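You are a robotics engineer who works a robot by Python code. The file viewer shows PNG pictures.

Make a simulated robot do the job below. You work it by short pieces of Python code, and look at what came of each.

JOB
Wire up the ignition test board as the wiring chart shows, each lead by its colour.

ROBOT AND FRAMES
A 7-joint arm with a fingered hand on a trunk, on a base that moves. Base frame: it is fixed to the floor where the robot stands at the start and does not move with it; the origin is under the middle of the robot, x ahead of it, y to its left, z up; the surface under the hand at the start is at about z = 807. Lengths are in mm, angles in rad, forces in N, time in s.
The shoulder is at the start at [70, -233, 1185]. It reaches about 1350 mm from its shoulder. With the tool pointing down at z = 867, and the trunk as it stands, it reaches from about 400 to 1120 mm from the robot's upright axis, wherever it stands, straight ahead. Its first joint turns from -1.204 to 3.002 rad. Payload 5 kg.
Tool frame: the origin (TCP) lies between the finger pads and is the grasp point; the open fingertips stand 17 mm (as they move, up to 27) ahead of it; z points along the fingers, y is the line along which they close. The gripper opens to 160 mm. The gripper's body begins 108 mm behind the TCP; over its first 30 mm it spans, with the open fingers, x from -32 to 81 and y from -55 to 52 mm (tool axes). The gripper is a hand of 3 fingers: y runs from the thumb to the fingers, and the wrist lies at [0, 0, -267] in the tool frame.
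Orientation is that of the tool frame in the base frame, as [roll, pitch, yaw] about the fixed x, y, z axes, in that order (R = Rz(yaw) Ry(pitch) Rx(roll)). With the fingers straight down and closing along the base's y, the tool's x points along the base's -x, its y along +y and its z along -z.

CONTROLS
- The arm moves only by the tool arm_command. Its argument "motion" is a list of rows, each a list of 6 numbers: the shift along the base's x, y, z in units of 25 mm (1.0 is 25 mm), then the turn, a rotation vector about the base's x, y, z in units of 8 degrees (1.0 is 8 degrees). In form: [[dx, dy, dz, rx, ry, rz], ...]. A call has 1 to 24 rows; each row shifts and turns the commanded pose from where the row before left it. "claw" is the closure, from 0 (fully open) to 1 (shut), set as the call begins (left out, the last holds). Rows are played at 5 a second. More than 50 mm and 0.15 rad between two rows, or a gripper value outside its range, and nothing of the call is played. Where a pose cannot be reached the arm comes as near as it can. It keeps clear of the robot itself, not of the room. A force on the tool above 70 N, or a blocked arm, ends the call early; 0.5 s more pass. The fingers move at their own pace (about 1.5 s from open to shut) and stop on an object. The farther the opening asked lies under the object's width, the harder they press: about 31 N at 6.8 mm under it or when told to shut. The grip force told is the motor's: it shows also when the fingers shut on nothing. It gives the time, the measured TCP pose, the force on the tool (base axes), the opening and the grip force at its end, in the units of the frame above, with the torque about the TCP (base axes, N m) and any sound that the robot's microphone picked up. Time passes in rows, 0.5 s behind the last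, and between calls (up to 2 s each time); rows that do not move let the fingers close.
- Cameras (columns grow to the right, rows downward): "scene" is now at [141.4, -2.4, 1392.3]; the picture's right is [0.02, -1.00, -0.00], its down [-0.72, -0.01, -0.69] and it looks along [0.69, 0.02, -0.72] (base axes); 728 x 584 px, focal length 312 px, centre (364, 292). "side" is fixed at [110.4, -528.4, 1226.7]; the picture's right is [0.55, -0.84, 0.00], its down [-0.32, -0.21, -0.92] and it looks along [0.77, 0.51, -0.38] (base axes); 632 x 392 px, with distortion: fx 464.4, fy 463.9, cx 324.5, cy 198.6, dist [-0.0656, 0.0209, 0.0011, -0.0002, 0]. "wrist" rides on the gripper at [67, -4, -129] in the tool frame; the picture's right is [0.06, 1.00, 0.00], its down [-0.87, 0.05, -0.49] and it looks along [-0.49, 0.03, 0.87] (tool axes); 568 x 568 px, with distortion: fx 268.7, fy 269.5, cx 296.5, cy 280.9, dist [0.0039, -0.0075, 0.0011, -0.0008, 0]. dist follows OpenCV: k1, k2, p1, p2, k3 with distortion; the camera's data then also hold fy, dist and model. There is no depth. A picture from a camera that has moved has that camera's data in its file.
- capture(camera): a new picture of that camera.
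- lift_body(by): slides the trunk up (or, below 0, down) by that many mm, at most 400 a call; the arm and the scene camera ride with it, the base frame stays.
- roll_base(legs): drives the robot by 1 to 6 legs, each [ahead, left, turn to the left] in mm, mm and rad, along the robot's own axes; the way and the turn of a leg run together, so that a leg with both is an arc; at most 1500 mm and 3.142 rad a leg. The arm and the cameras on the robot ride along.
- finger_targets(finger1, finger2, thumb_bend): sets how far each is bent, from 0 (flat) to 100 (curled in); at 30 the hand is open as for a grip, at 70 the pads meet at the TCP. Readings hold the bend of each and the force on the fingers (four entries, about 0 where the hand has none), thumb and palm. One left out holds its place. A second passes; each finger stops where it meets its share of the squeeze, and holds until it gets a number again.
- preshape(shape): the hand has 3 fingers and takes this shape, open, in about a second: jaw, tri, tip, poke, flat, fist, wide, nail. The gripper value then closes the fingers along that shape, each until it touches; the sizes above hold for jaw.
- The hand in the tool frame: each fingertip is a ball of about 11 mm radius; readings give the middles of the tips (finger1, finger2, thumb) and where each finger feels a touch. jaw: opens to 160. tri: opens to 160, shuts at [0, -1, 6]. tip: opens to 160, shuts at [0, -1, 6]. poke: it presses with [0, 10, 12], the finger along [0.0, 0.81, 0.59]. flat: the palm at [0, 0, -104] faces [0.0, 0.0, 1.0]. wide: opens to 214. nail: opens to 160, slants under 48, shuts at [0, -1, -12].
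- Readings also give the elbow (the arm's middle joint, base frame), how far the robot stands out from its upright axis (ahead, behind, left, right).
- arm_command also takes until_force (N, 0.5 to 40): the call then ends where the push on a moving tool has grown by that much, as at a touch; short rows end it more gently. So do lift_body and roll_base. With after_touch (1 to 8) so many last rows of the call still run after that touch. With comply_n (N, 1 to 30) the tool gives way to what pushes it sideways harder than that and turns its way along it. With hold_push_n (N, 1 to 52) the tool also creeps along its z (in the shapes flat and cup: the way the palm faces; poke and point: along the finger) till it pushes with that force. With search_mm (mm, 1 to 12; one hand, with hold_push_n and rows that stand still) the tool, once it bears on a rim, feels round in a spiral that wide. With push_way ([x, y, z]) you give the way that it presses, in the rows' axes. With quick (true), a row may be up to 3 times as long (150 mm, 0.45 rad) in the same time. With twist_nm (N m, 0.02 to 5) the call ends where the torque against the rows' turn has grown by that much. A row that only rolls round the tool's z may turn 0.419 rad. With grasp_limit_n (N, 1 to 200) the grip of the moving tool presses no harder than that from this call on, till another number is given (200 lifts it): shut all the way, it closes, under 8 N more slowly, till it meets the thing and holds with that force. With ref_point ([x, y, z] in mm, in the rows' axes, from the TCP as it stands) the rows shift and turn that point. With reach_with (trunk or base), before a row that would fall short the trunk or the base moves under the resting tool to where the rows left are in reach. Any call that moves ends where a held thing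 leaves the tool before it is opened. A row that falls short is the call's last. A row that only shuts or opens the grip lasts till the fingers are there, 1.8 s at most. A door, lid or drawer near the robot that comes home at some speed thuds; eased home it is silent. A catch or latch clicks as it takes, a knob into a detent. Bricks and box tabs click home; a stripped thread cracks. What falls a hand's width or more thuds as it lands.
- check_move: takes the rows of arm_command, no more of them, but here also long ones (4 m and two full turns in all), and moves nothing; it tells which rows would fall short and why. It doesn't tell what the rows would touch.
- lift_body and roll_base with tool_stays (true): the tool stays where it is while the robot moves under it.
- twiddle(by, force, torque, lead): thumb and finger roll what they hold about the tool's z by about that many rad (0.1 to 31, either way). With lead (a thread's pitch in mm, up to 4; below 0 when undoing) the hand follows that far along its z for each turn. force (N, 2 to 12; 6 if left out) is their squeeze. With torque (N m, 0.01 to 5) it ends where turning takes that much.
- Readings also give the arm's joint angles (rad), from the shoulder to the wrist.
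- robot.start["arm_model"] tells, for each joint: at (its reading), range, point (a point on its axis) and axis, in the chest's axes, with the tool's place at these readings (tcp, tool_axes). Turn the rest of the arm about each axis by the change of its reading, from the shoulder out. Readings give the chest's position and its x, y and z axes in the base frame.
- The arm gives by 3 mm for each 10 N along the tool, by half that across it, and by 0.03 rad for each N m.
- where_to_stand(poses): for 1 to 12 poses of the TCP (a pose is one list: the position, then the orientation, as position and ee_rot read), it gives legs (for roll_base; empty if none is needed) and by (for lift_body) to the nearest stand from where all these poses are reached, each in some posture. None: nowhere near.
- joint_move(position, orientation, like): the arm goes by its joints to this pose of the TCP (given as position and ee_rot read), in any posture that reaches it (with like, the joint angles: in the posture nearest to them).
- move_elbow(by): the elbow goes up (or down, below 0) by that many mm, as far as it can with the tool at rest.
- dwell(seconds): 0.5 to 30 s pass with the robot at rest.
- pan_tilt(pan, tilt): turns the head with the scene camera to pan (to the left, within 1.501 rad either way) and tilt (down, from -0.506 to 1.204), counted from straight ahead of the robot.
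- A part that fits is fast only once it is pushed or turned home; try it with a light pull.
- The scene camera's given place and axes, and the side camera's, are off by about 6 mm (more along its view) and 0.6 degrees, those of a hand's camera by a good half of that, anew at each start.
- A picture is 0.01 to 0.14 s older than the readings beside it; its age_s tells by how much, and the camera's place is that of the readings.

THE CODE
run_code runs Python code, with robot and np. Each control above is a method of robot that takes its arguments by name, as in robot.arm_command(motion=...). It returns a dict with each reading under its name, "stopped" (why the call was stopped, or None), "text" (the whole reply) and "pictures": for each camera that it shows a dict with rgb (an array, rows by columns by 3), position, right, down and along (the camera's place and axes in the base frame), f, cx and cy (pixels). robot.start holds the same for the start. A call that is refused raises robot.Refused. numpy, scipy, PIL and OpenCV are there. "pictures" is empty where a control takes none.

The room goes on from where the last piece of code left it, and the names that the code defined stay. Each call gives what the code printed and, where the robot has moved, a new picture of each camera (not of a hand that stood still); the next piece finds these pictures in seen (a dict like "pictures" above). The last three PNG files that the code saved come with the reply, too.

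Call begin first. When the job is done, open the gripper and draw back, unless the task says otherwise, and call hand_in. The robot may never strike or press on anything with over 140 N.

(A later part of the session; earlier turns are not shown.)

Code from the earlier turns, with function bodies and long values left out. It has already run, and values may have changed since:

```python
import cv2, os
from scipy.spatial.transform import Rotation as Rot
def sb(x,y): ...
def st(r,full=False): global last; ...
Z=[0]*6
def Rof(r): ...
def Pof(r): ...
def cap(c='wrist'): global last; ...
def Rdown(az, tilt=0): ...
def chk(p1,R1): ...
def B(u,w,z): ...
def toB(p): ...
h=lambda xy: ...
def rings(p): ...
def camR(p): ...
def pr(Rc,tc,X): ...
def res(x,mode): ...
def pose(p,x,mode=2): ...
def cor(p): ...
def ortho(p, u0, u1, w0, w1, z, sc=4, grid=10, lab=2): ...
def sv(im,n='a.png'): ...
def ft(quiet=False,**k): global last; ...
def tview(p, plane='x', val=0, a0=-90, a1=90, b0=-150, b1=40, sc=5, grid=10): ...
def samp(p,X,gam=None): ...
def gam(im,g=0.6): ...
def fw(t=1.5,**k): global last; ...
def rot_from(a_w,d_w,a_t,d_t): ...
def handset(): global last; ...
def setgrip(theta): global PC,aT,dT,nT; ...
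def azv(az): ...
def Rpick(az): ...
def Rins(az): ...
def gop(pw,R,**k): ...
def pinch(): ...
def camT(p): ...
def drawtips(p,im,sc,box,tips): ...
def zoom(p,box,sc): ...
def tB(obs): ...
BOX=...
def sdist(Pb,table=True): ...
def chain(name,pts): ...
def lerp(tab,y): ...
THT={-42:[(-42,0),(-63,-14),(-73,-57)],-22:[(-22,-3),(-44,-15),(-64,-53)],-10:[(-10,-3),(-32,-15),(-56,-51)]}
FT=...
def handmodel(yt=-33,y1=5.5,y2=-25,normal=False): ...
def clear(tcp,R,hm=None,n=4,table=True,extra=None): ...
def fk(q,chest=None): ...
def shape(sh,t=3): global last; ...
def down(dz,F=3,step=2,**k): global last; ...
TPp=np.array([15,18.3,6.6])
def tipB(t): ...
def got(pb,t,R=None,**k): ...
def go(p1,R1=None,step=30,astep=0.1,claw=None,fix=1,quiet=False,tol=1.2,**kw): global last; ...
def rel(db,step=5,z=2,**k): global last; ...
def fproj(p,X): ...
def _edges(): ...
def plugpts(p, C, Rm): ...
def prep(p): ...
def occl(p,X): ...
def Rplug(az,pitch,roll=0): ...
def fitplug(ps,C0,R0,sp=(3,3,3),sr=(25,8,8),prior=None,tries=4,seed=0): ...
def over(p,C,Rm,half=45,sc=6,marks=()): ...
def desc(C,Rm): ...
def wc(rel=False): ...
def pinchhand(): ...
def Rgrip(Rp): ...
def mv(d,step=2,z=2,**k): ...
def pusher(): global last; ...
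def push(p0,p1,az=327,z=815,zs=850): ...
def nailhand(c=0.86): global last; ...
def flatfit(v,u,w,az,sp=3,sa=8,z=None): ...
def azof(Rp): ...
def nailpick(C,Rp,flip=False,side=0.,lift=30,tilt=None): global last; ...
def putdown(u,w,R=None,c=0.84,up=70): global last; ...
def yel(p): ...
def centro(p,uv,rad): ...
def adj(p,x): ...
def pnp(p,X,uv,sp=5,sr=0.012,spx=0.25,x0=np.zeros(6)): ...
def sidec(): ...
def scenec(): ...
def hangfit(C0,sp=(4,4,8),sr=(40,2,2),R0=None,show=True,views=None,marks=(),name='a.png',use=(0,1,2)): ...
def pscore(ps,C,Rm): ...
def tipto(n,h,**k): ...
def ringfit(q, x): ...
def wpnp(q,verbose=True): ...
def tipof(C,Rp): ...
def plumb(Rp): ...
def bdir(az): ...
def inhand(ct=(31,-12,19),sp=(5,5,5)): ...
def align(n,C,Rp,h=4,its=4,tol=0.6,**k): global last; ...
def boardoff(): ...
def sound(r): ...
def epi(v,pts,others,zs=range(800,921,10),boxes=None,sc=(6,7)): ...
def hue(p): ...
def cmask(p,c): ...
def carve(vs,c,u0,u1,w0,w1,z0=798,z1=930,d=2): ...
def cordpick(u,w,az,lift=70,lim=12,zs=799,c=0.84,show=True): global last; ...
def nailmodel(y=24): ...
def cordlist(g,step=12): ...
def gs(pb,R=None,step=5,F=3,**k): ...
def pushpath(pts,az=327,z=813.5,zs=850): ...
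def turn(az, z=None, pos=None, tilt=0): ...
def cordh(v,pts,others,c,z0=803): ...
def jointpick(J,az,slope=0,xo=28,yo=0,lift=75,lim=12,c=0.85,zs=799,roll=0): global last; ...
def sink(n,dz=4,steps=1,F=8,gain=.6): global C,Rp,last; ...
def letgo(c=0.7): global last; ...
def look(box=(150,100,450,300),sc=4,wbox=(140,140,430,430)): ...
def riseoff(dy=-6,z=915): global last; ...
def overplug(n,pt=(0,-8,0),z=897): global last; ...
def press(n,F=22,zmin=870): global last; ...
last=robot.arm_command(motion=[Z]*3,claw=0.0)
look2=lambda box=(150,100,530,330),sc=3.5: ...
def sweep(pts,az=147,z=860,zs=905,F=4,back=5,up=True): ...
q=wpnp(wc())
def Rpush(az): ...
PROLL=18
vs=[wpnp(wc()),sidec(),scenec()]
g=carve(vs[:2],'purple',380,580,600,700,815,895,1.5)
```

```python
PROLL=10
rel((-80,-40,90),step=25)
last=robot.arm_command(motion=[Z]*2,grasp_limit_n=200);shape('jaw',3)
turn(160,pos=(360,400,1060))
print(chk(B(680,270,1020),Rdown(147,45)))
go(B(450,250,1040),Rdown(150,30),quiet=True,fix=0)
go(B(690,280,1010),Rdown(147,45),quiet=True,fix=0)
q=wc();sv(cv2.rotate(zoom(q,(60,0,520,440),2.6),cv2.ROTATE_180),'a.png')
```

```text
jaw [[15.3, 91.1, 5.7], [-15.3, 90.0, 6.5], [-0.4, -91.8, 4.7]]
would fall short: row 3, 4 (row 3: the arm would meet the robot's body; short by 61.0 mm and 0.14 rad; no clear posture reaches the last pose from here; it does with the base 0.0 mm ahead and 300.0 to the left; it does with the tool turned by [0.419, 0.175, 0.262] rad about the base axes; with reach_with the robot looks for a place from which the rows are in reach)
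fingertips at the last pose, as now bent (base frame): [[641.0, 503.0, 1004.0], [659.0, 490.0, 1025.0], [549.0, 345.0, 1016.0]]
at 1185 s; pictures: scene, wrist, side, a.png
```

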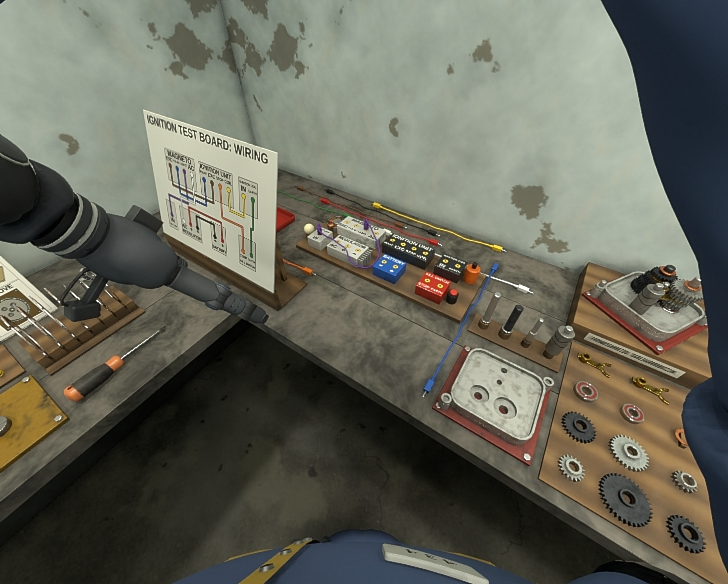

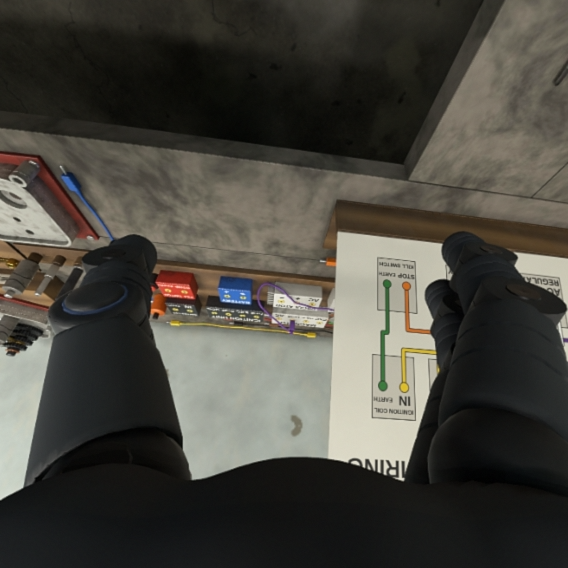

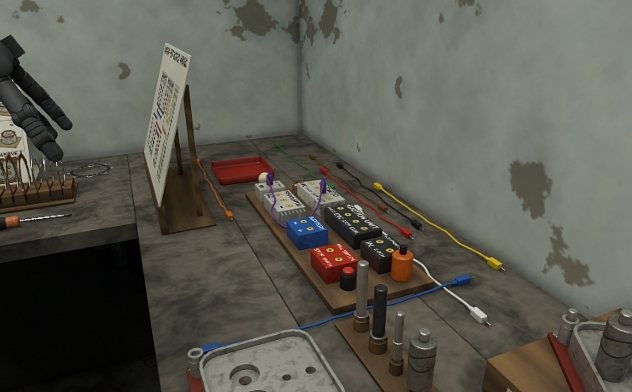

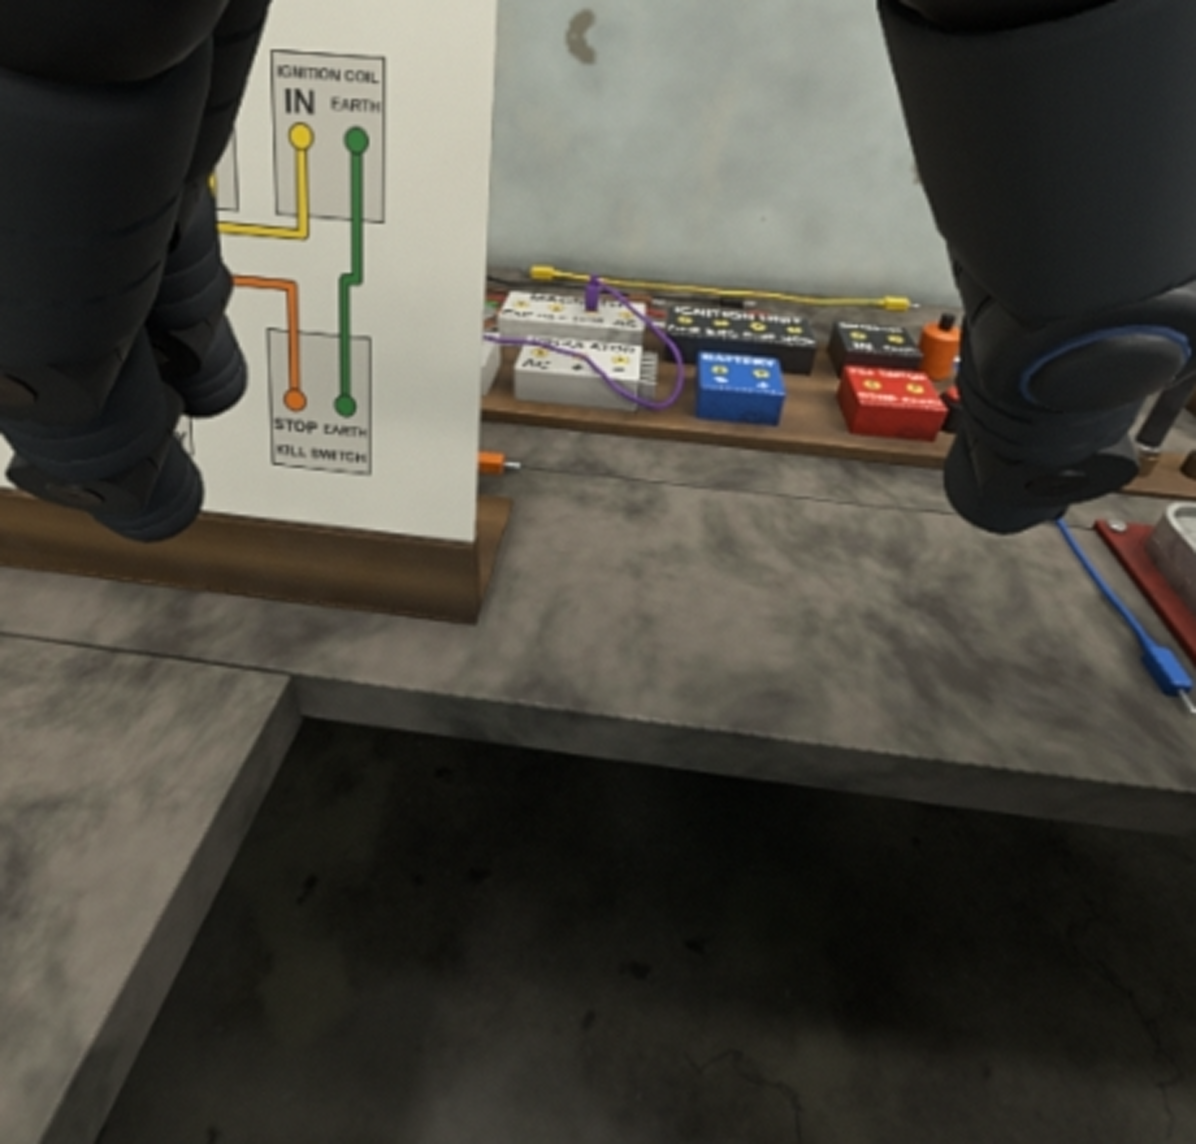

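```python
st(last);print(toB(Pof(last)),last['joint angles'])
p=B(660,300,1040);R=Rdown(188,42);t=chk(p,R);print(t)
if 'fall short' not in t:
    go(p,R,quiet=True,fix=0)
    q=wc();sv(cv2.rotate(zoom(q,(130,130,470,470),3.4),cv2.ROTATE_180),'a.png')
```

```text
t 1185.5 pos [467.3, 232.7, 1039.2] rot [-3.13, 0.481, 2.636] F [0.3, -0.3, 0.5] T [0.03, -0.01, 0.03] w 160.0 gf 0.0 stop None
[ 449.8   265.01 1039.2 ] [2.403, -0.279, -1.696, 2.032, -1.368, 0.403, 2.731]
would fall short: row 1, 2, 3 (row 1: the arm would meet the robot's body; short by 9.0 mm and 0.035 rad; another posture of the arm reaches the last pose; with reach_with the robot looks for a place from which the rows are in reach)
fingertips at the last pose, as now bent (base frame): [[591.0, 479.0, 1027.0], [614.0, 482.0, 1047.0], [627.0, 300.0, 1038.0]]
at 1185 s; pictures: scene, wrist, side
```

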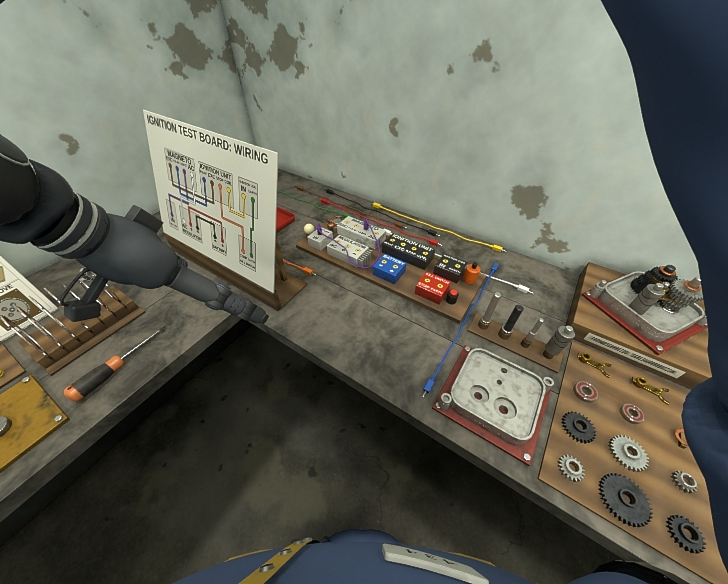

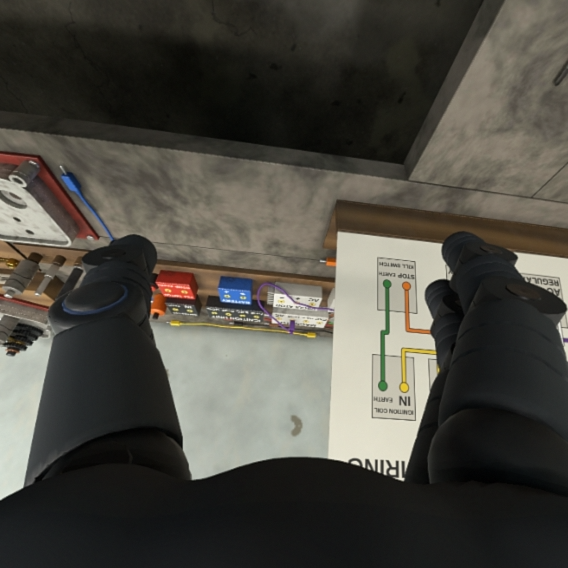

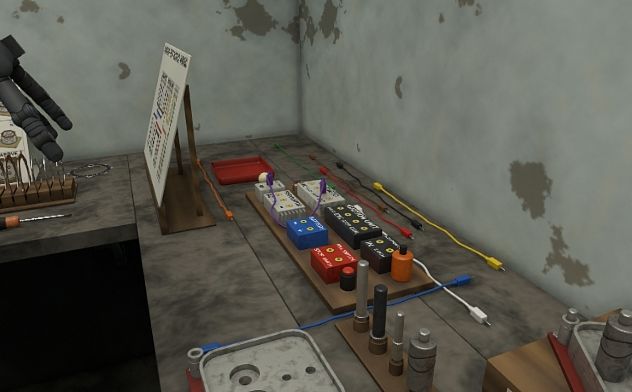

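```python
for p,R in ((B(450,300,1040),Rdown(180,28)),(B(540,300,1030),Rdown(195,38))):
    t=chk(p,R);print(t[:150])
    if 'fall short' in t: break
    go(p,R,quiet=True,fix=0)
print(toB(Pof(last)))
q=wc();sv(cv2.rotate(zoom(q,(130,130,470,470),3.4),cv2.ROTATE_180),'a.png')
```

```text
every row is in reach
fingertips at the last pose, as now bent (base frame): [[486.0, 305.0, 1029.0], [513.0, 304.0, 1043.0], [499.0, 122.0, 1037.0]]
every row is in reach
fingertips at the last pose, as now bent (base frame): [[515.0, 376.0, 1016.0], [538.0, 381.0, 1033.0], [573.0, 202.0, 1025.0]]
[ 541.48  300.36 1029.5 ]
at 1189 s; pictures: scene, wrist, side, a.png
```

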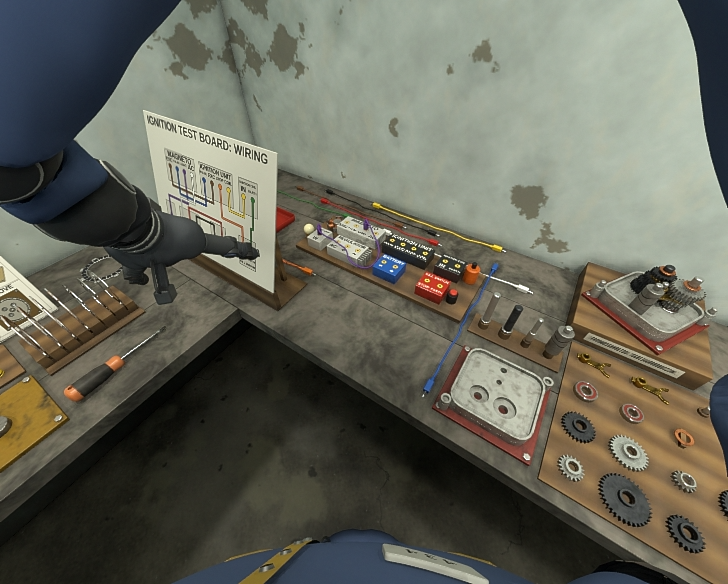

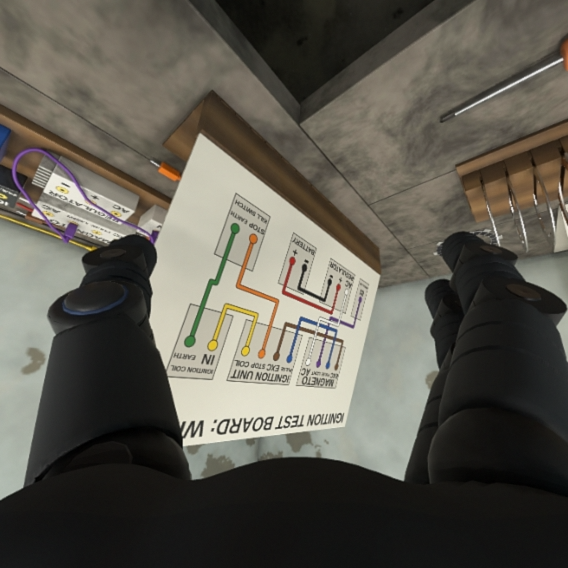

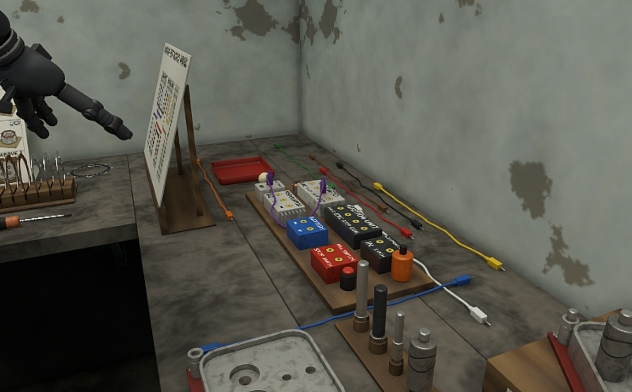

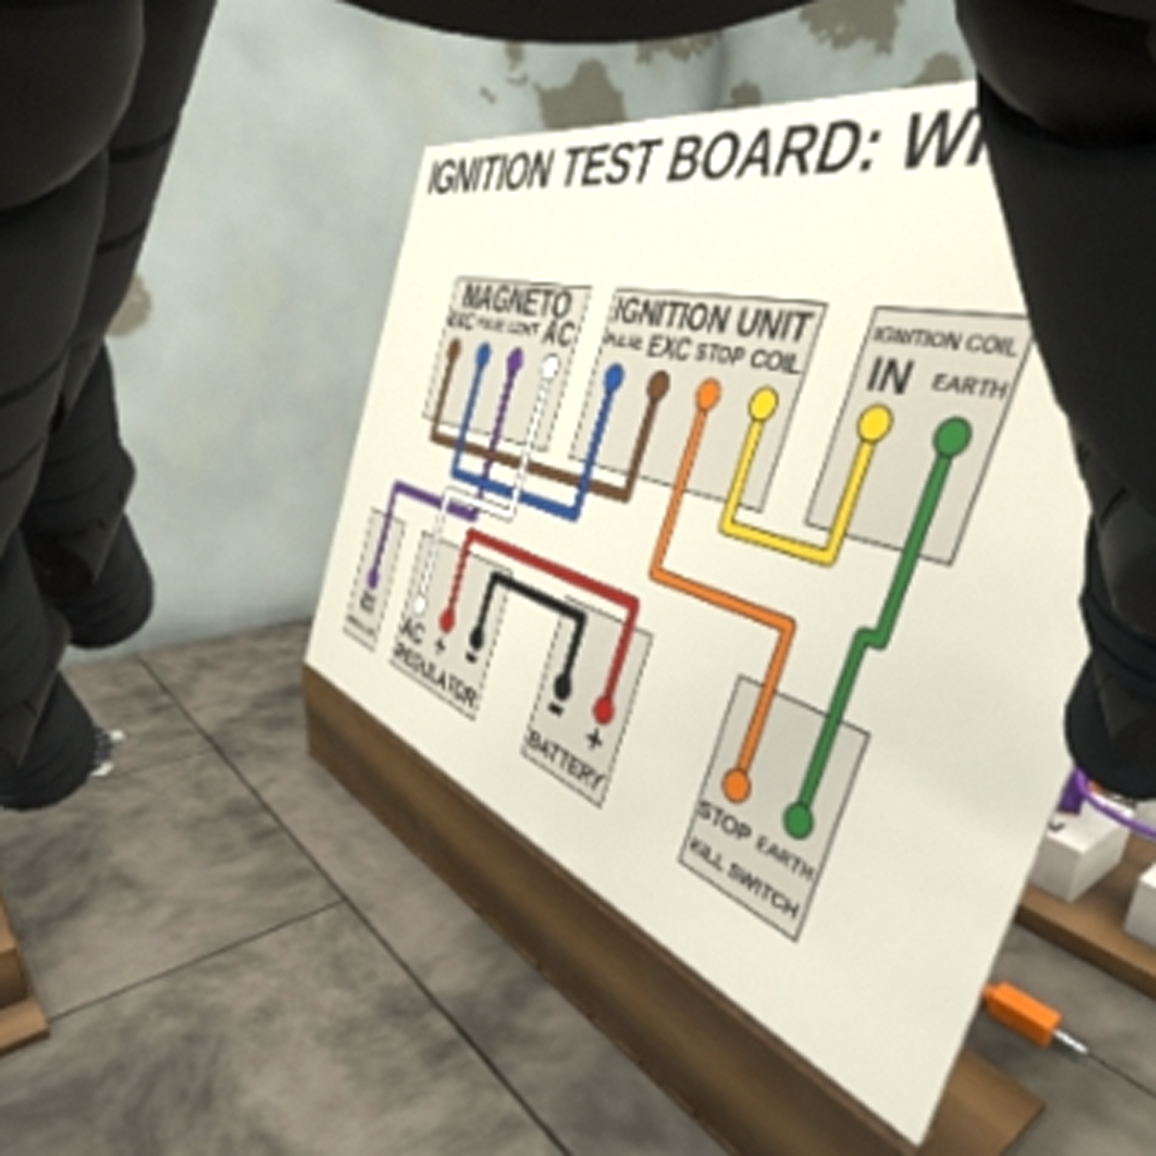

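```python
go(B(400,400,1040),Rdown(200,10),quiet=True,fix=0)
nailhand(.85)
turn(237,pos=(370,700,1000))
go(B(365,855,900),Rdown(237),quiet=True)
print(last['joint angles'],toB(np.array(last['elbow'])))
v=wc(True);C,Rp=flatfit(v,315,860,237,sp=5)
sv(ortho(v,240,480,780,960,803,4.5),'a.png');sv(over(v,C,Rp,sc=6),'b.png')
```

```text
jaw [[15.3, 91.1, 5.7], [-15.3, 90.0, 6.5], [-0.4, -91.8, 4.7]]
nail [[15.3, 91.1, 5.7], [-15.3, 90.0, 6.5], [-0.4, -91.8, 4.7]]
[2.002, 0.356, -2.217, 1.386, -1.157, 0.476, 0.007] [ -24.67  694.23 1387.6 ]
C [314.87 861.49 805.36] az 238.0 pitch 0.5 roll 1.9 tip [288.38 861.98 805.14] [5.29, 5.29, 5.29]
at 1210 s; pictures: scene, wrist, side, a.png, b.png
```

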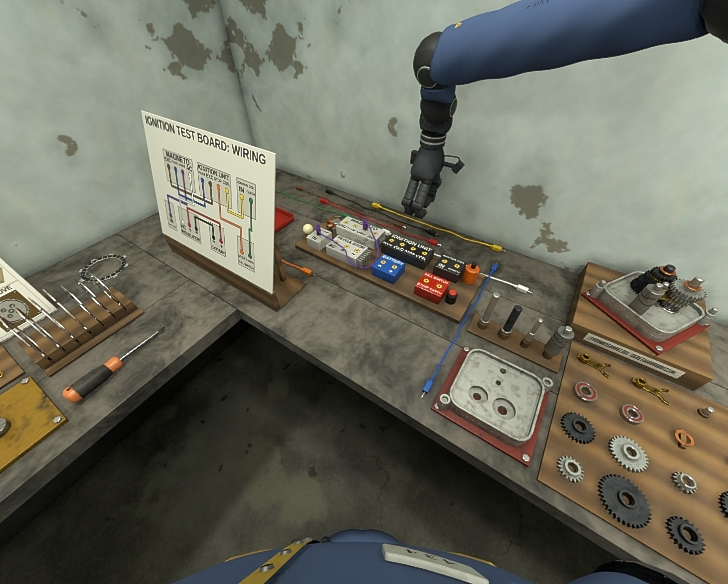

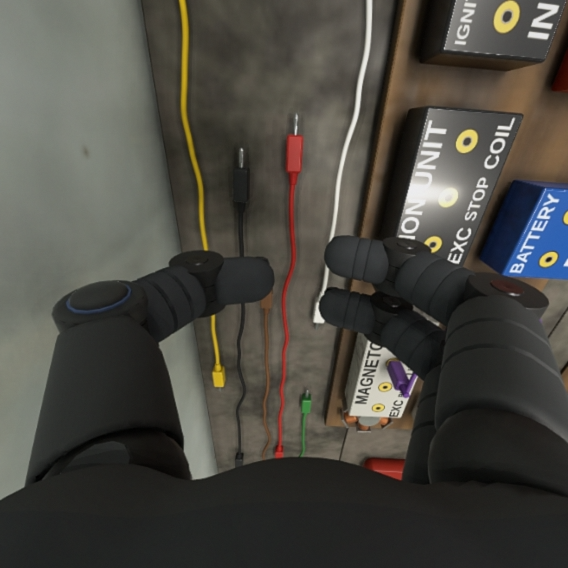

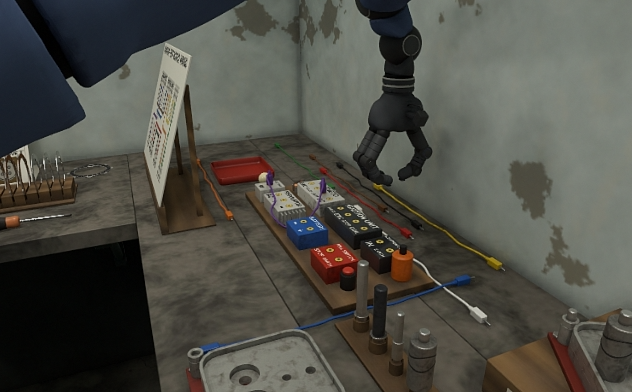

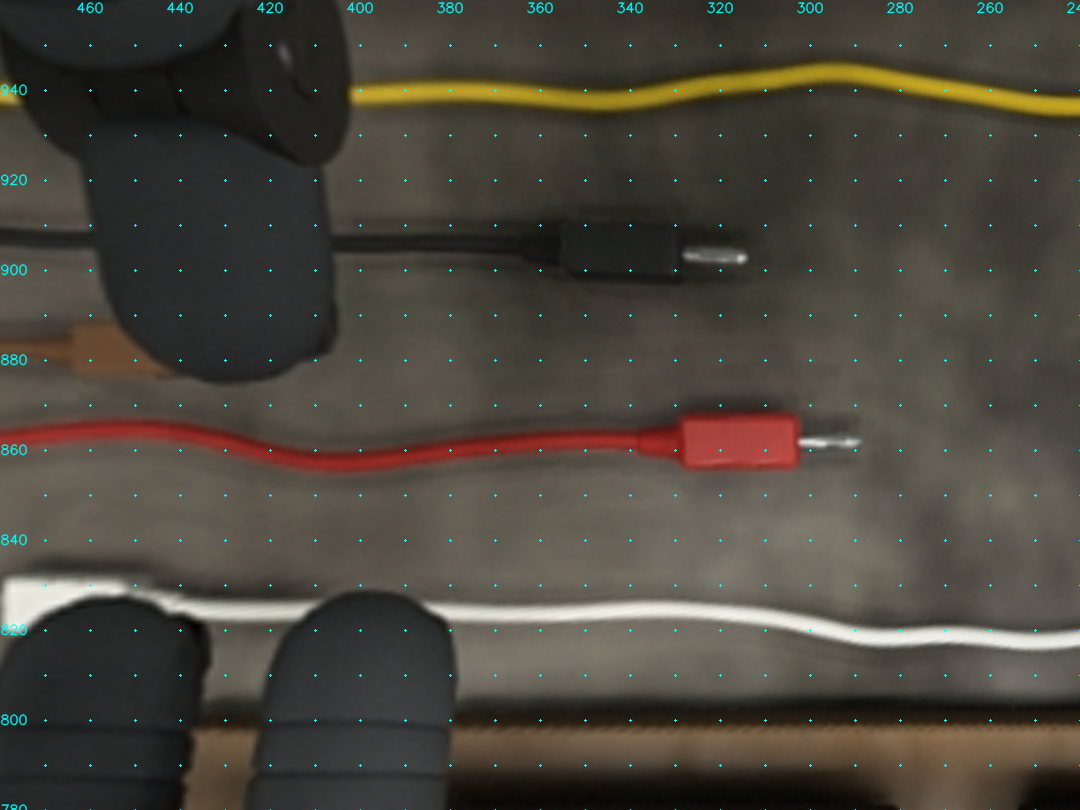

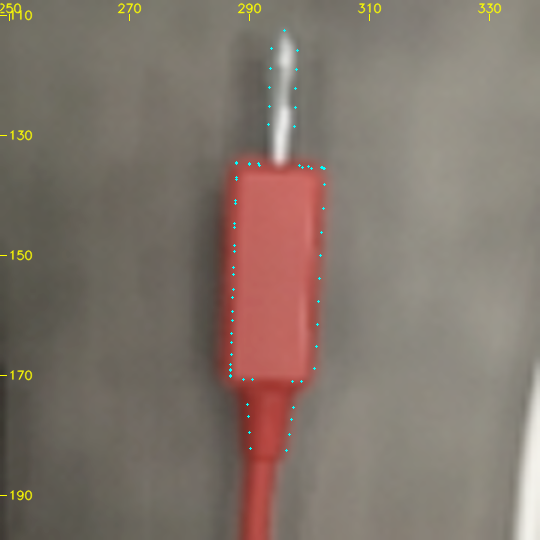

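```python
go(B(215,860,930),Rdown(237),quiet=True)
v=wc(True);sv(ortho(v,-20,340,770,1000,801,3.4),'a.png')
```

```text
at 1213 s; pictures: scene, wrist, side, a.png
```

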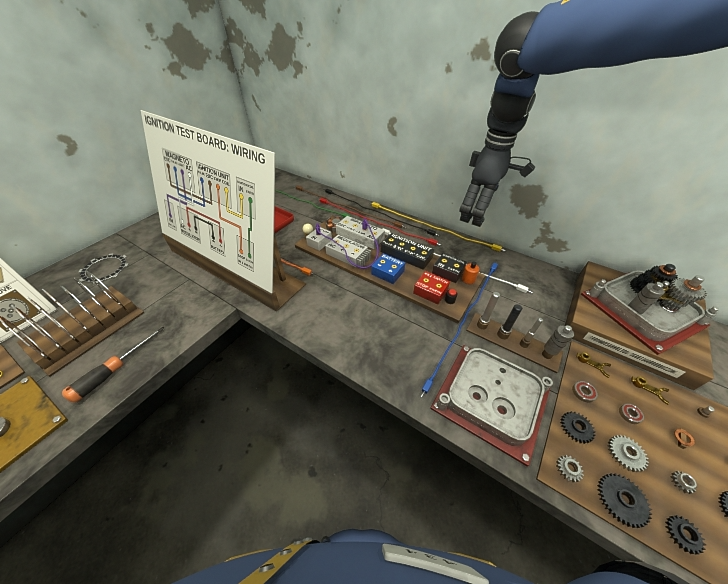

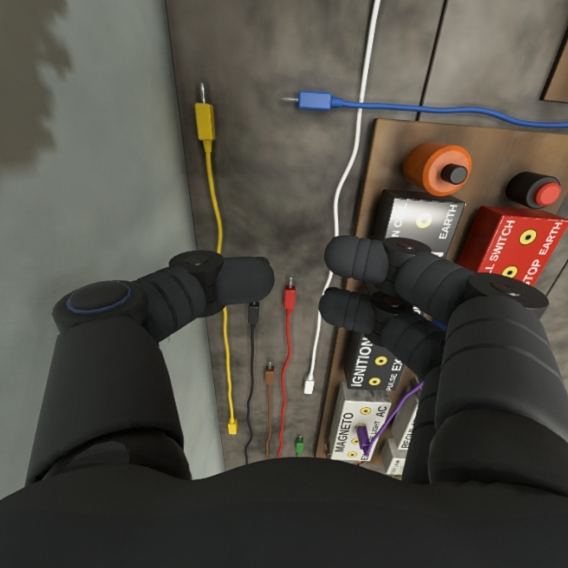

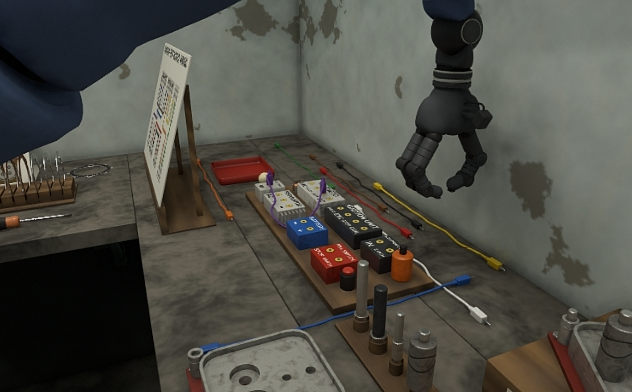

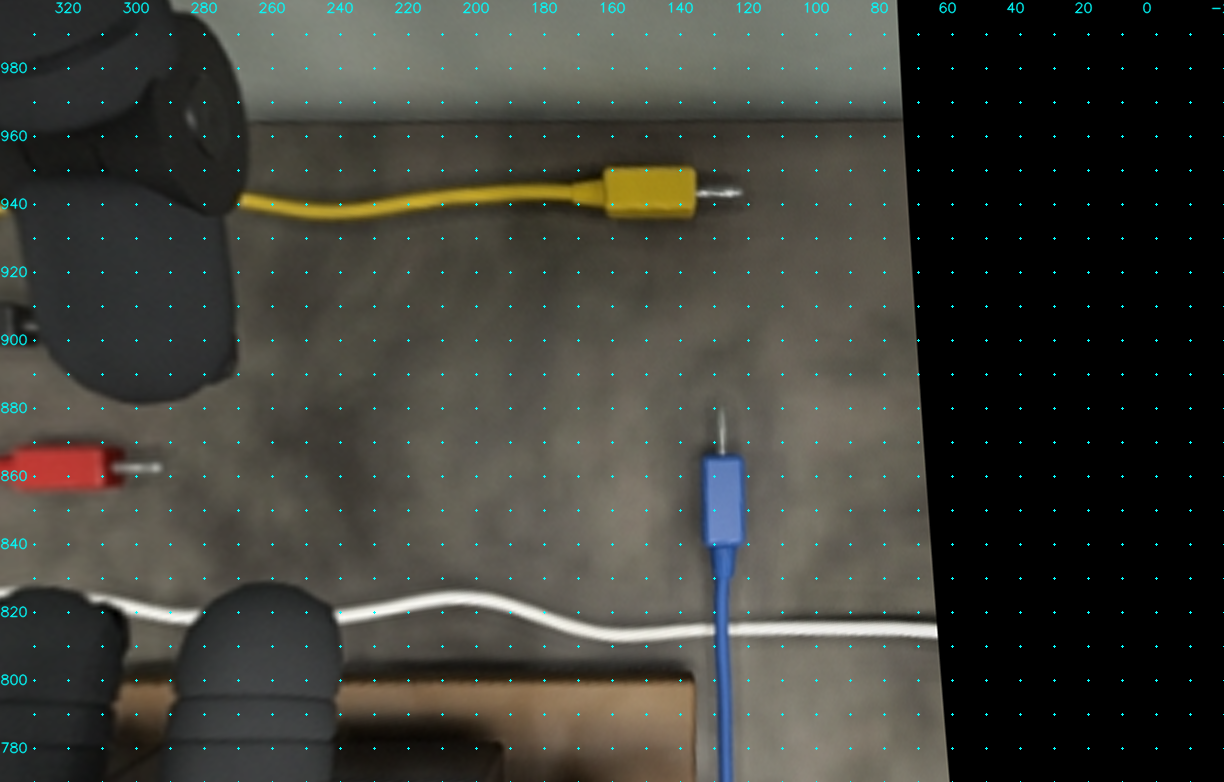

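```python
def pressdrag(p0,pts,az=147,F=3,ztop=810.5,zs=870,show=True):
    global last
    R=Rpush(az);hm=handmodel(-57,18.3)
    for q in (p0,pts[-1]): print(clear(B(*q,ztop+10)-R@TPp,R,hm,table=False,n=2))
    got((*p0,zs),TPp,R,quiet=True);got((*p0,ztop+19),TPp,R,quiet=True,tol=.8)
    down(16,2,1);cur=tipB(TPp);print('tip',cur)
    last=robot.arm_command(motion=[Z]*4,hold_push_n=F,push_way=[0,0,-1]);st(last)
    cur=np.array([p0[0],p0[1],0.])
    for q in pts:
        q=np.array([q[0],q[1],0.]);rel(q-cur,step=4,z=0,hold_push_n=F,push_way=[0,0,-1]);cur=q;print(tipB(TPp),toB(np.array(last['force'])),last['stopped'])
        if last['stopped']:break
    rel((0,0,10),step=3);rel((0,0,60),step=12)
rel((80,-30,0),step=20)
turn(160,pos=(310,840,930))
pusher()
pressdrag((312,861.5),[(270,872),(212,878)])
v=wc(True);sv(ortho(v,150,400,790,970,803,4.4),'a.png');look2((300,140,530,290),5)
```

```text
jaw [[15.1, 90.3, 6.7], [-15.0, 91.3, 6.1], [0.0, -91.8, 4.8]]
{'finger2': 100} [[15.1, 90.3, 6.7], [-14.2, -24.5, -52.6], [0.0, -91.8, 4.8]] [30.0, 100.0, 30.0] [0.0, 0.1, 0.0, 0.0, 0.1, 0.0] w 168.0 gf 0.1 F [0.3, 0.2, 0.6]
{'finger1': 66, 'thumb_bend': 45} [[15.6, 19.5, 7.2], [-14.2, -24.5, -52.6], [-0.2, -65.8, 4.1]] [66.0, 100.0, 35.0] [0.0, 0.1, 0.1, 0.0, 0.1, 0.0] w 72.0 gf 0.2 F [0.1, 1.1, 0.2]
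[(21.4, 'wall', 'back0'), (47.9, 'base', 'f1_0')]
[(4.9, 'wall', 'back0'), (64.2, 'base', 'f1_0')]
t 1237.7 pos [894.8, -230.0, 833.0] rot [-2.961, -0.001, 2.565] F [0.4, 0.8, 0.3] T [0.0, 0.02, -0.01] w 55.8 gf 0.4 stop stopped in row 8: the force on the tool changed by as much as was asked; the commanded pose now lies on the row's line, as far along as the tool got
tip [311.63 860.63 823.24]
t 1239.0 pos [895.0, -230.0, 832.5] rot [-2.961, -0.001, 2.565] F [1.3, -0.1, 5.0] T [0.07, 0.0, 0.01] w 55.4 gf 2.6 stop None
[270.37 869.08 816.94] [0.28 0.06 0.4 ] None
[211.96 876.13 811.32] [1.08 0.01 1.6 ] None
at 1248 s; pictures: scene, wrist, side, a.png, b.png
```

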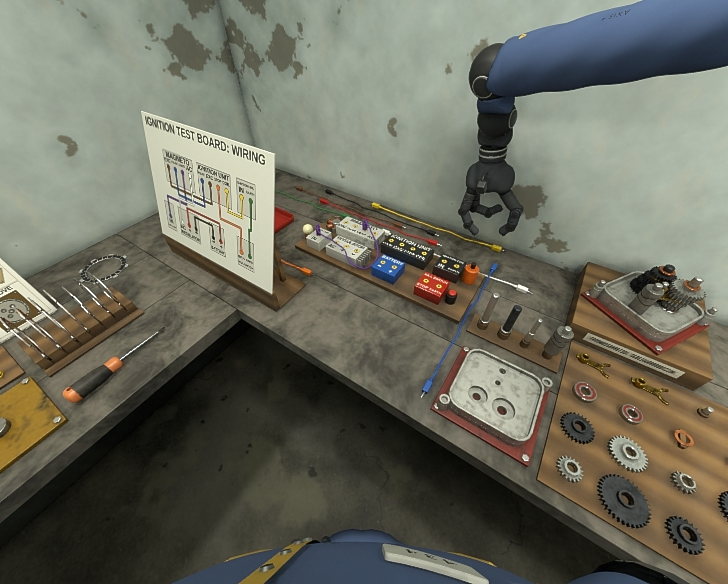

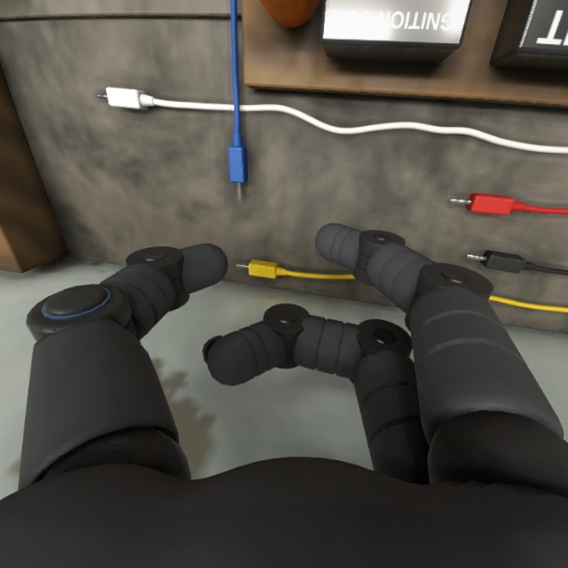

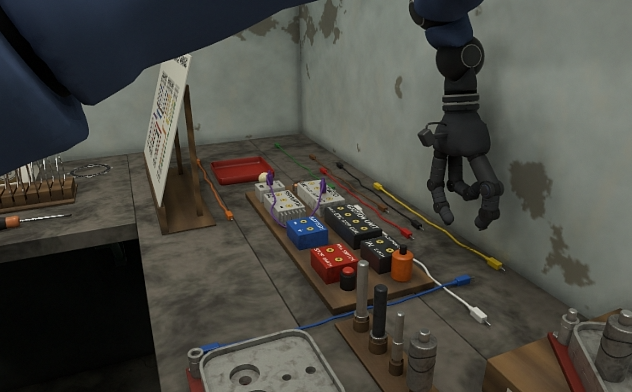

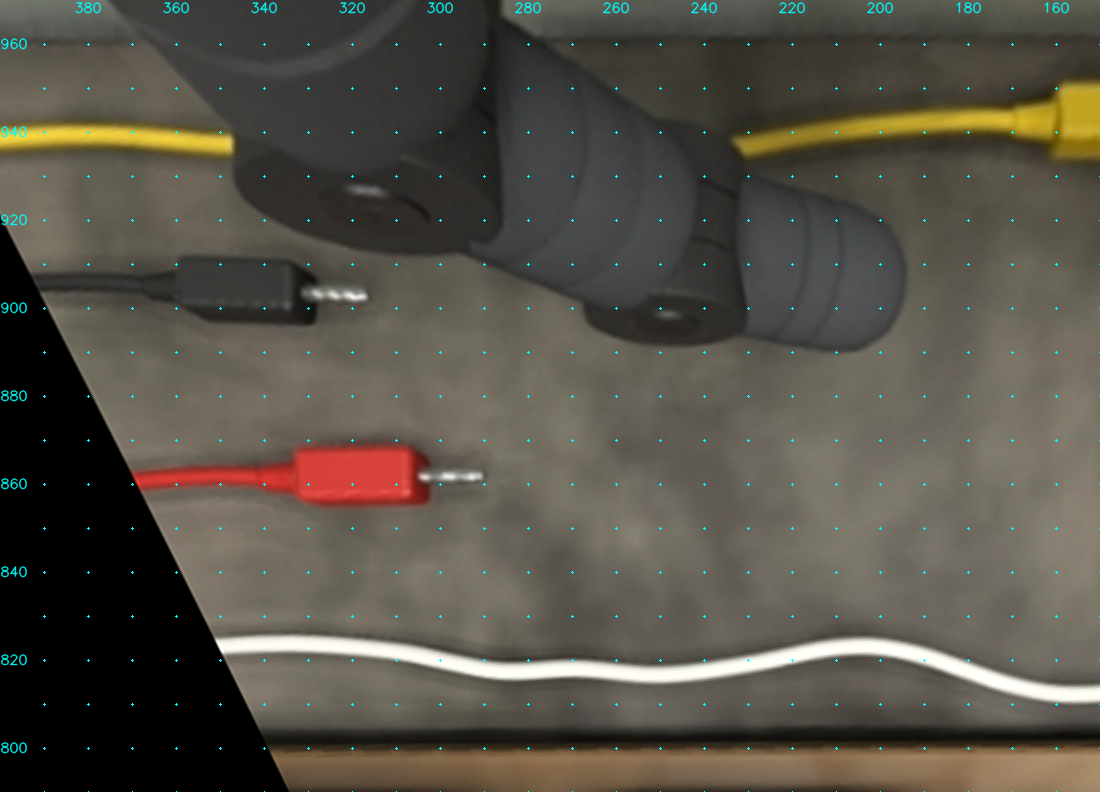

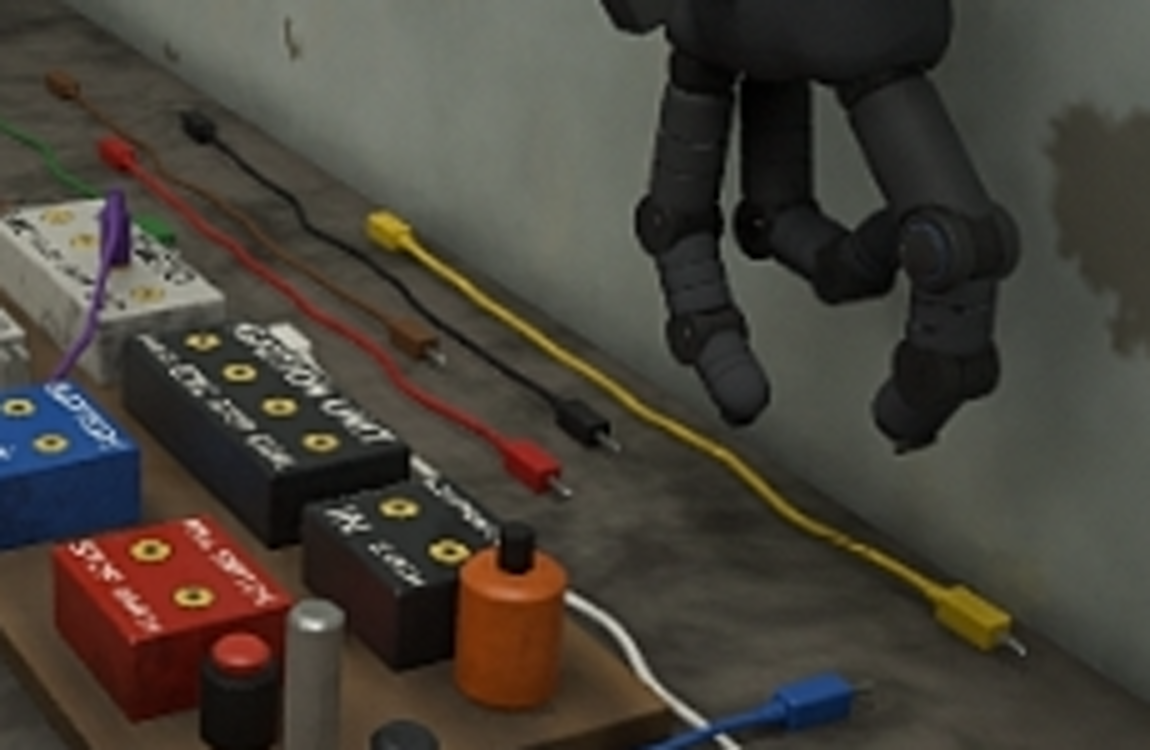

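```python
BOX['wall']=(-900,1500,962,1100,0,2500)
rel((90,-30,50),step=20)
nailhand(.85)
turn(237,pos=(315,858,900))
v=wc(True);C,Rp=flatfit(v,315,861.5,238,sp=2,sa=3)
nailpick(C,Rp,lift=20)
look2((300,140,530,290),5)
```

```text
jaw [[14.9, 90.7, 6.1], [-14.8, 89.6, 6.4], [0.2, -92.1, 4.7]]
nail [[14.9, 90.7, 6.1], [-14.8, 89.6, 6.4], [0.2, -92.1, 4.7]]
C [315.51 861.87 805.71] az 237.5 pitch 0.7 roll 2.6 tip [289.01 862.12 805.41] [5.26, 5.26, 5.26]
C [316.8 861.5 805.8] az 237.6 pitch 1.4 roll 5.5 tip [290.31 861.79 805.15] [4.55, 4.55]
t 1273.8 pos [895.3, -201.3, 802.9] rot [-3.14, 0.003, -2.128] F [-0.2, 0.2, 0.3] T [0.0, -0.05, -0.02] w 22.9 gf 0.0 stop stopped in row 15: the force on the tool changed by as much as was asked; the commanded pose now lies on the row's line, as far along as the tool got
t 1279.6 pos [894.3, -201.6, 819.3] rot [-3.141, 0.003, -2.128] F [0.1, 0.3, -0.5] T [-0.01, -0.01, -0.01] w 0.1 gf 7.1 stop stopped in row 4: the held thing left the tool; the commanded pose is now the measured one
[0.1, 0.0, 0.0, 0.0, 0.1, 0.0] [[15.4, 7.2, -11.7], [-15.6, 7.5, -12.1], [-0.2, -8.9, -13.4]]
at 1280 s; pictures: scene, wrist, side, a.png, b.png
```

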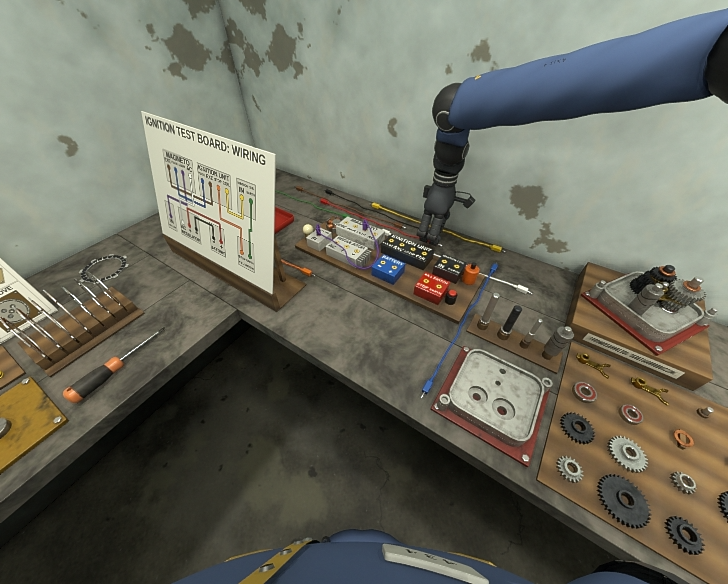

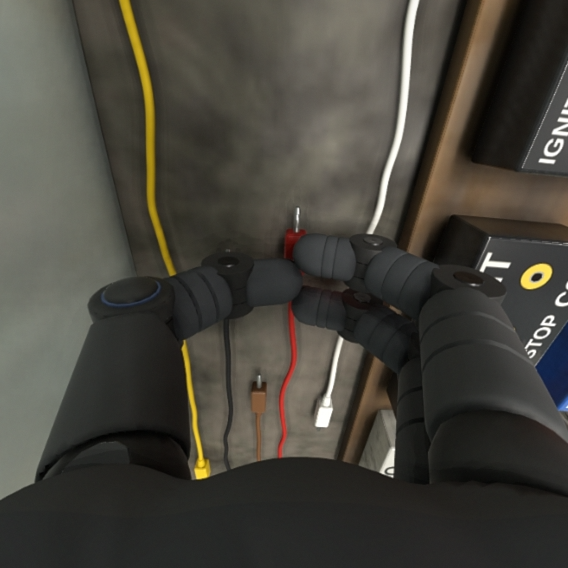

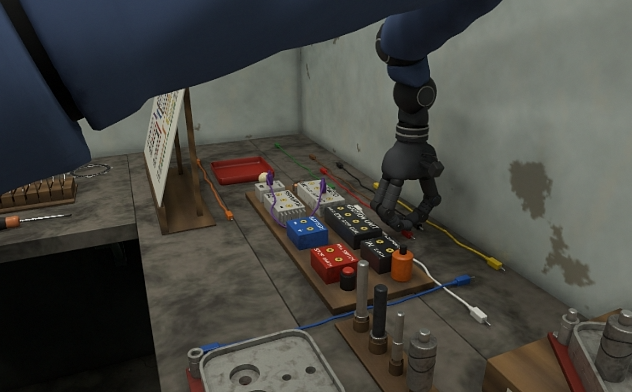

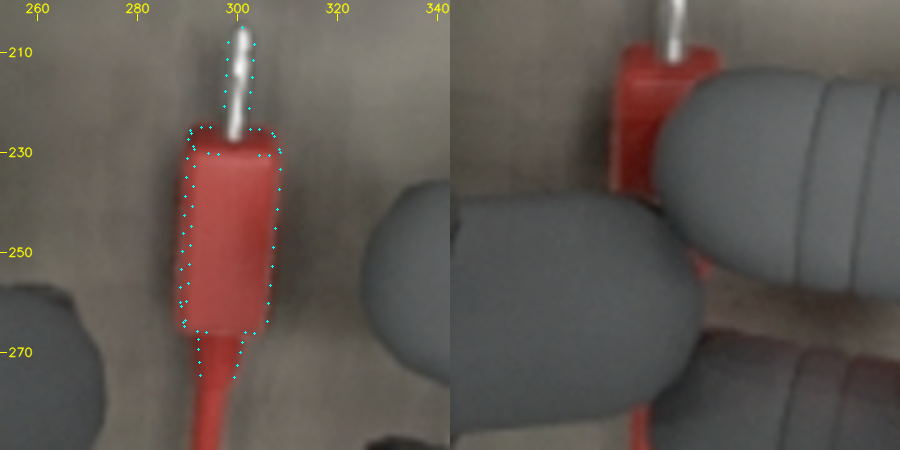

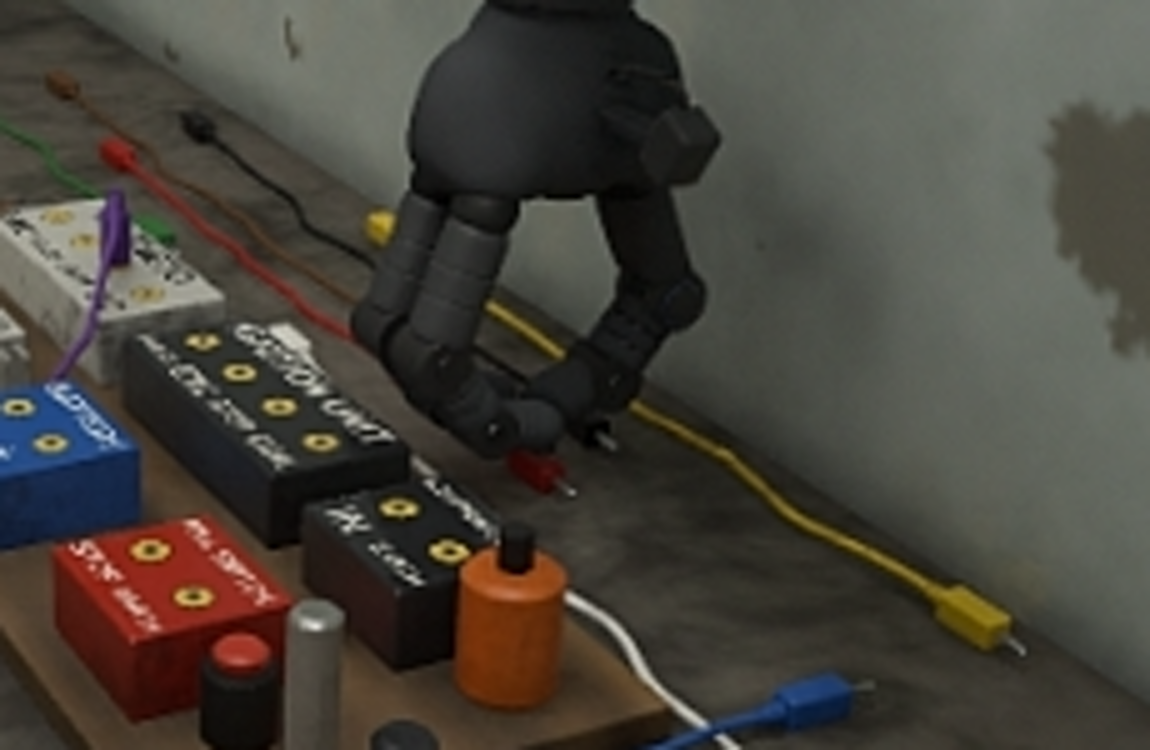

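```python
last=robot.arm_command(motion=[Z]*4,claw=.85,grasp_limit_n=200)
rel((0,-10,90),step=15)
turn(150,pos=(320,845,920))
shape('jaw',3);fw(3,finger1=66,finger2=66,thumb_bend=30)
TF=np.array([0,18.5,6.6])
def forkmodel():
    o=[];t=lerp(THT,-90);o+=chain('th',[(0,*t[0],11),(0,*t[1],13),(0,*t[2],16),(0,-38,-108,14)])
    for nm,x in(('f1_',15),('f2_',-15)):
        t=lerp(FT,18.5);o+=chain(nm,[(x,*t[0],10.5),(x,*t[1],12.5),(x,*t[2],13),(x,35,-110,13)])
    o+=chain('palm',[(0,-24,-140,35),(0,24,-140,35)])+chain('back',[(-38,0,-135,17),(-38,0,-150,17)])+chain('cam',[(73,-5,-143,20),(30,-5,-143,8)])+chain('wrist',[(0,0,-170,35),(0,0,-230,36),(0,0,-267,55)])
    return [a for a,b in o],np.array([b for a,b in o])
R=Rpush(147);got((350,861,850),TF,R,quiet=True)
v=wc(True);C,Rp=flatfit(v,315,861.5,238,sp=3,sa=5);sv(gam(zoom(v,(160,140,460,360),4),.7),'a.png');print(tipB(TF))
```

```text
jaw [[14.4, 91.2, 7.6], [-15.6, 90.9, 7.5], [0.8, -92.2, 5.1]]
{'finger1': 66, 'finger2': 66, 'thumb_bend': 30} [[14.6, 18.8, 5.5], [-15.1, 19.2, 5.7], [0.2, -95.1, 3.5]] [66.0, 66.0, 30.0] [0.1, 0.0, 0.0, 0.1, 0.0, 0.0] w 100.1 gf 0.1 F [-0.2, -1.0, 0.1]
C [313.33 862.92 805.92] az 239.8 pitch 0.5 roll 1.2 tip [286.87 864.22 805.68] [5.04, 5.04, 5.04]
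[348.09 862.68 849.67]
at 1300 s; pictures: scene, wrist, side, a.png
```

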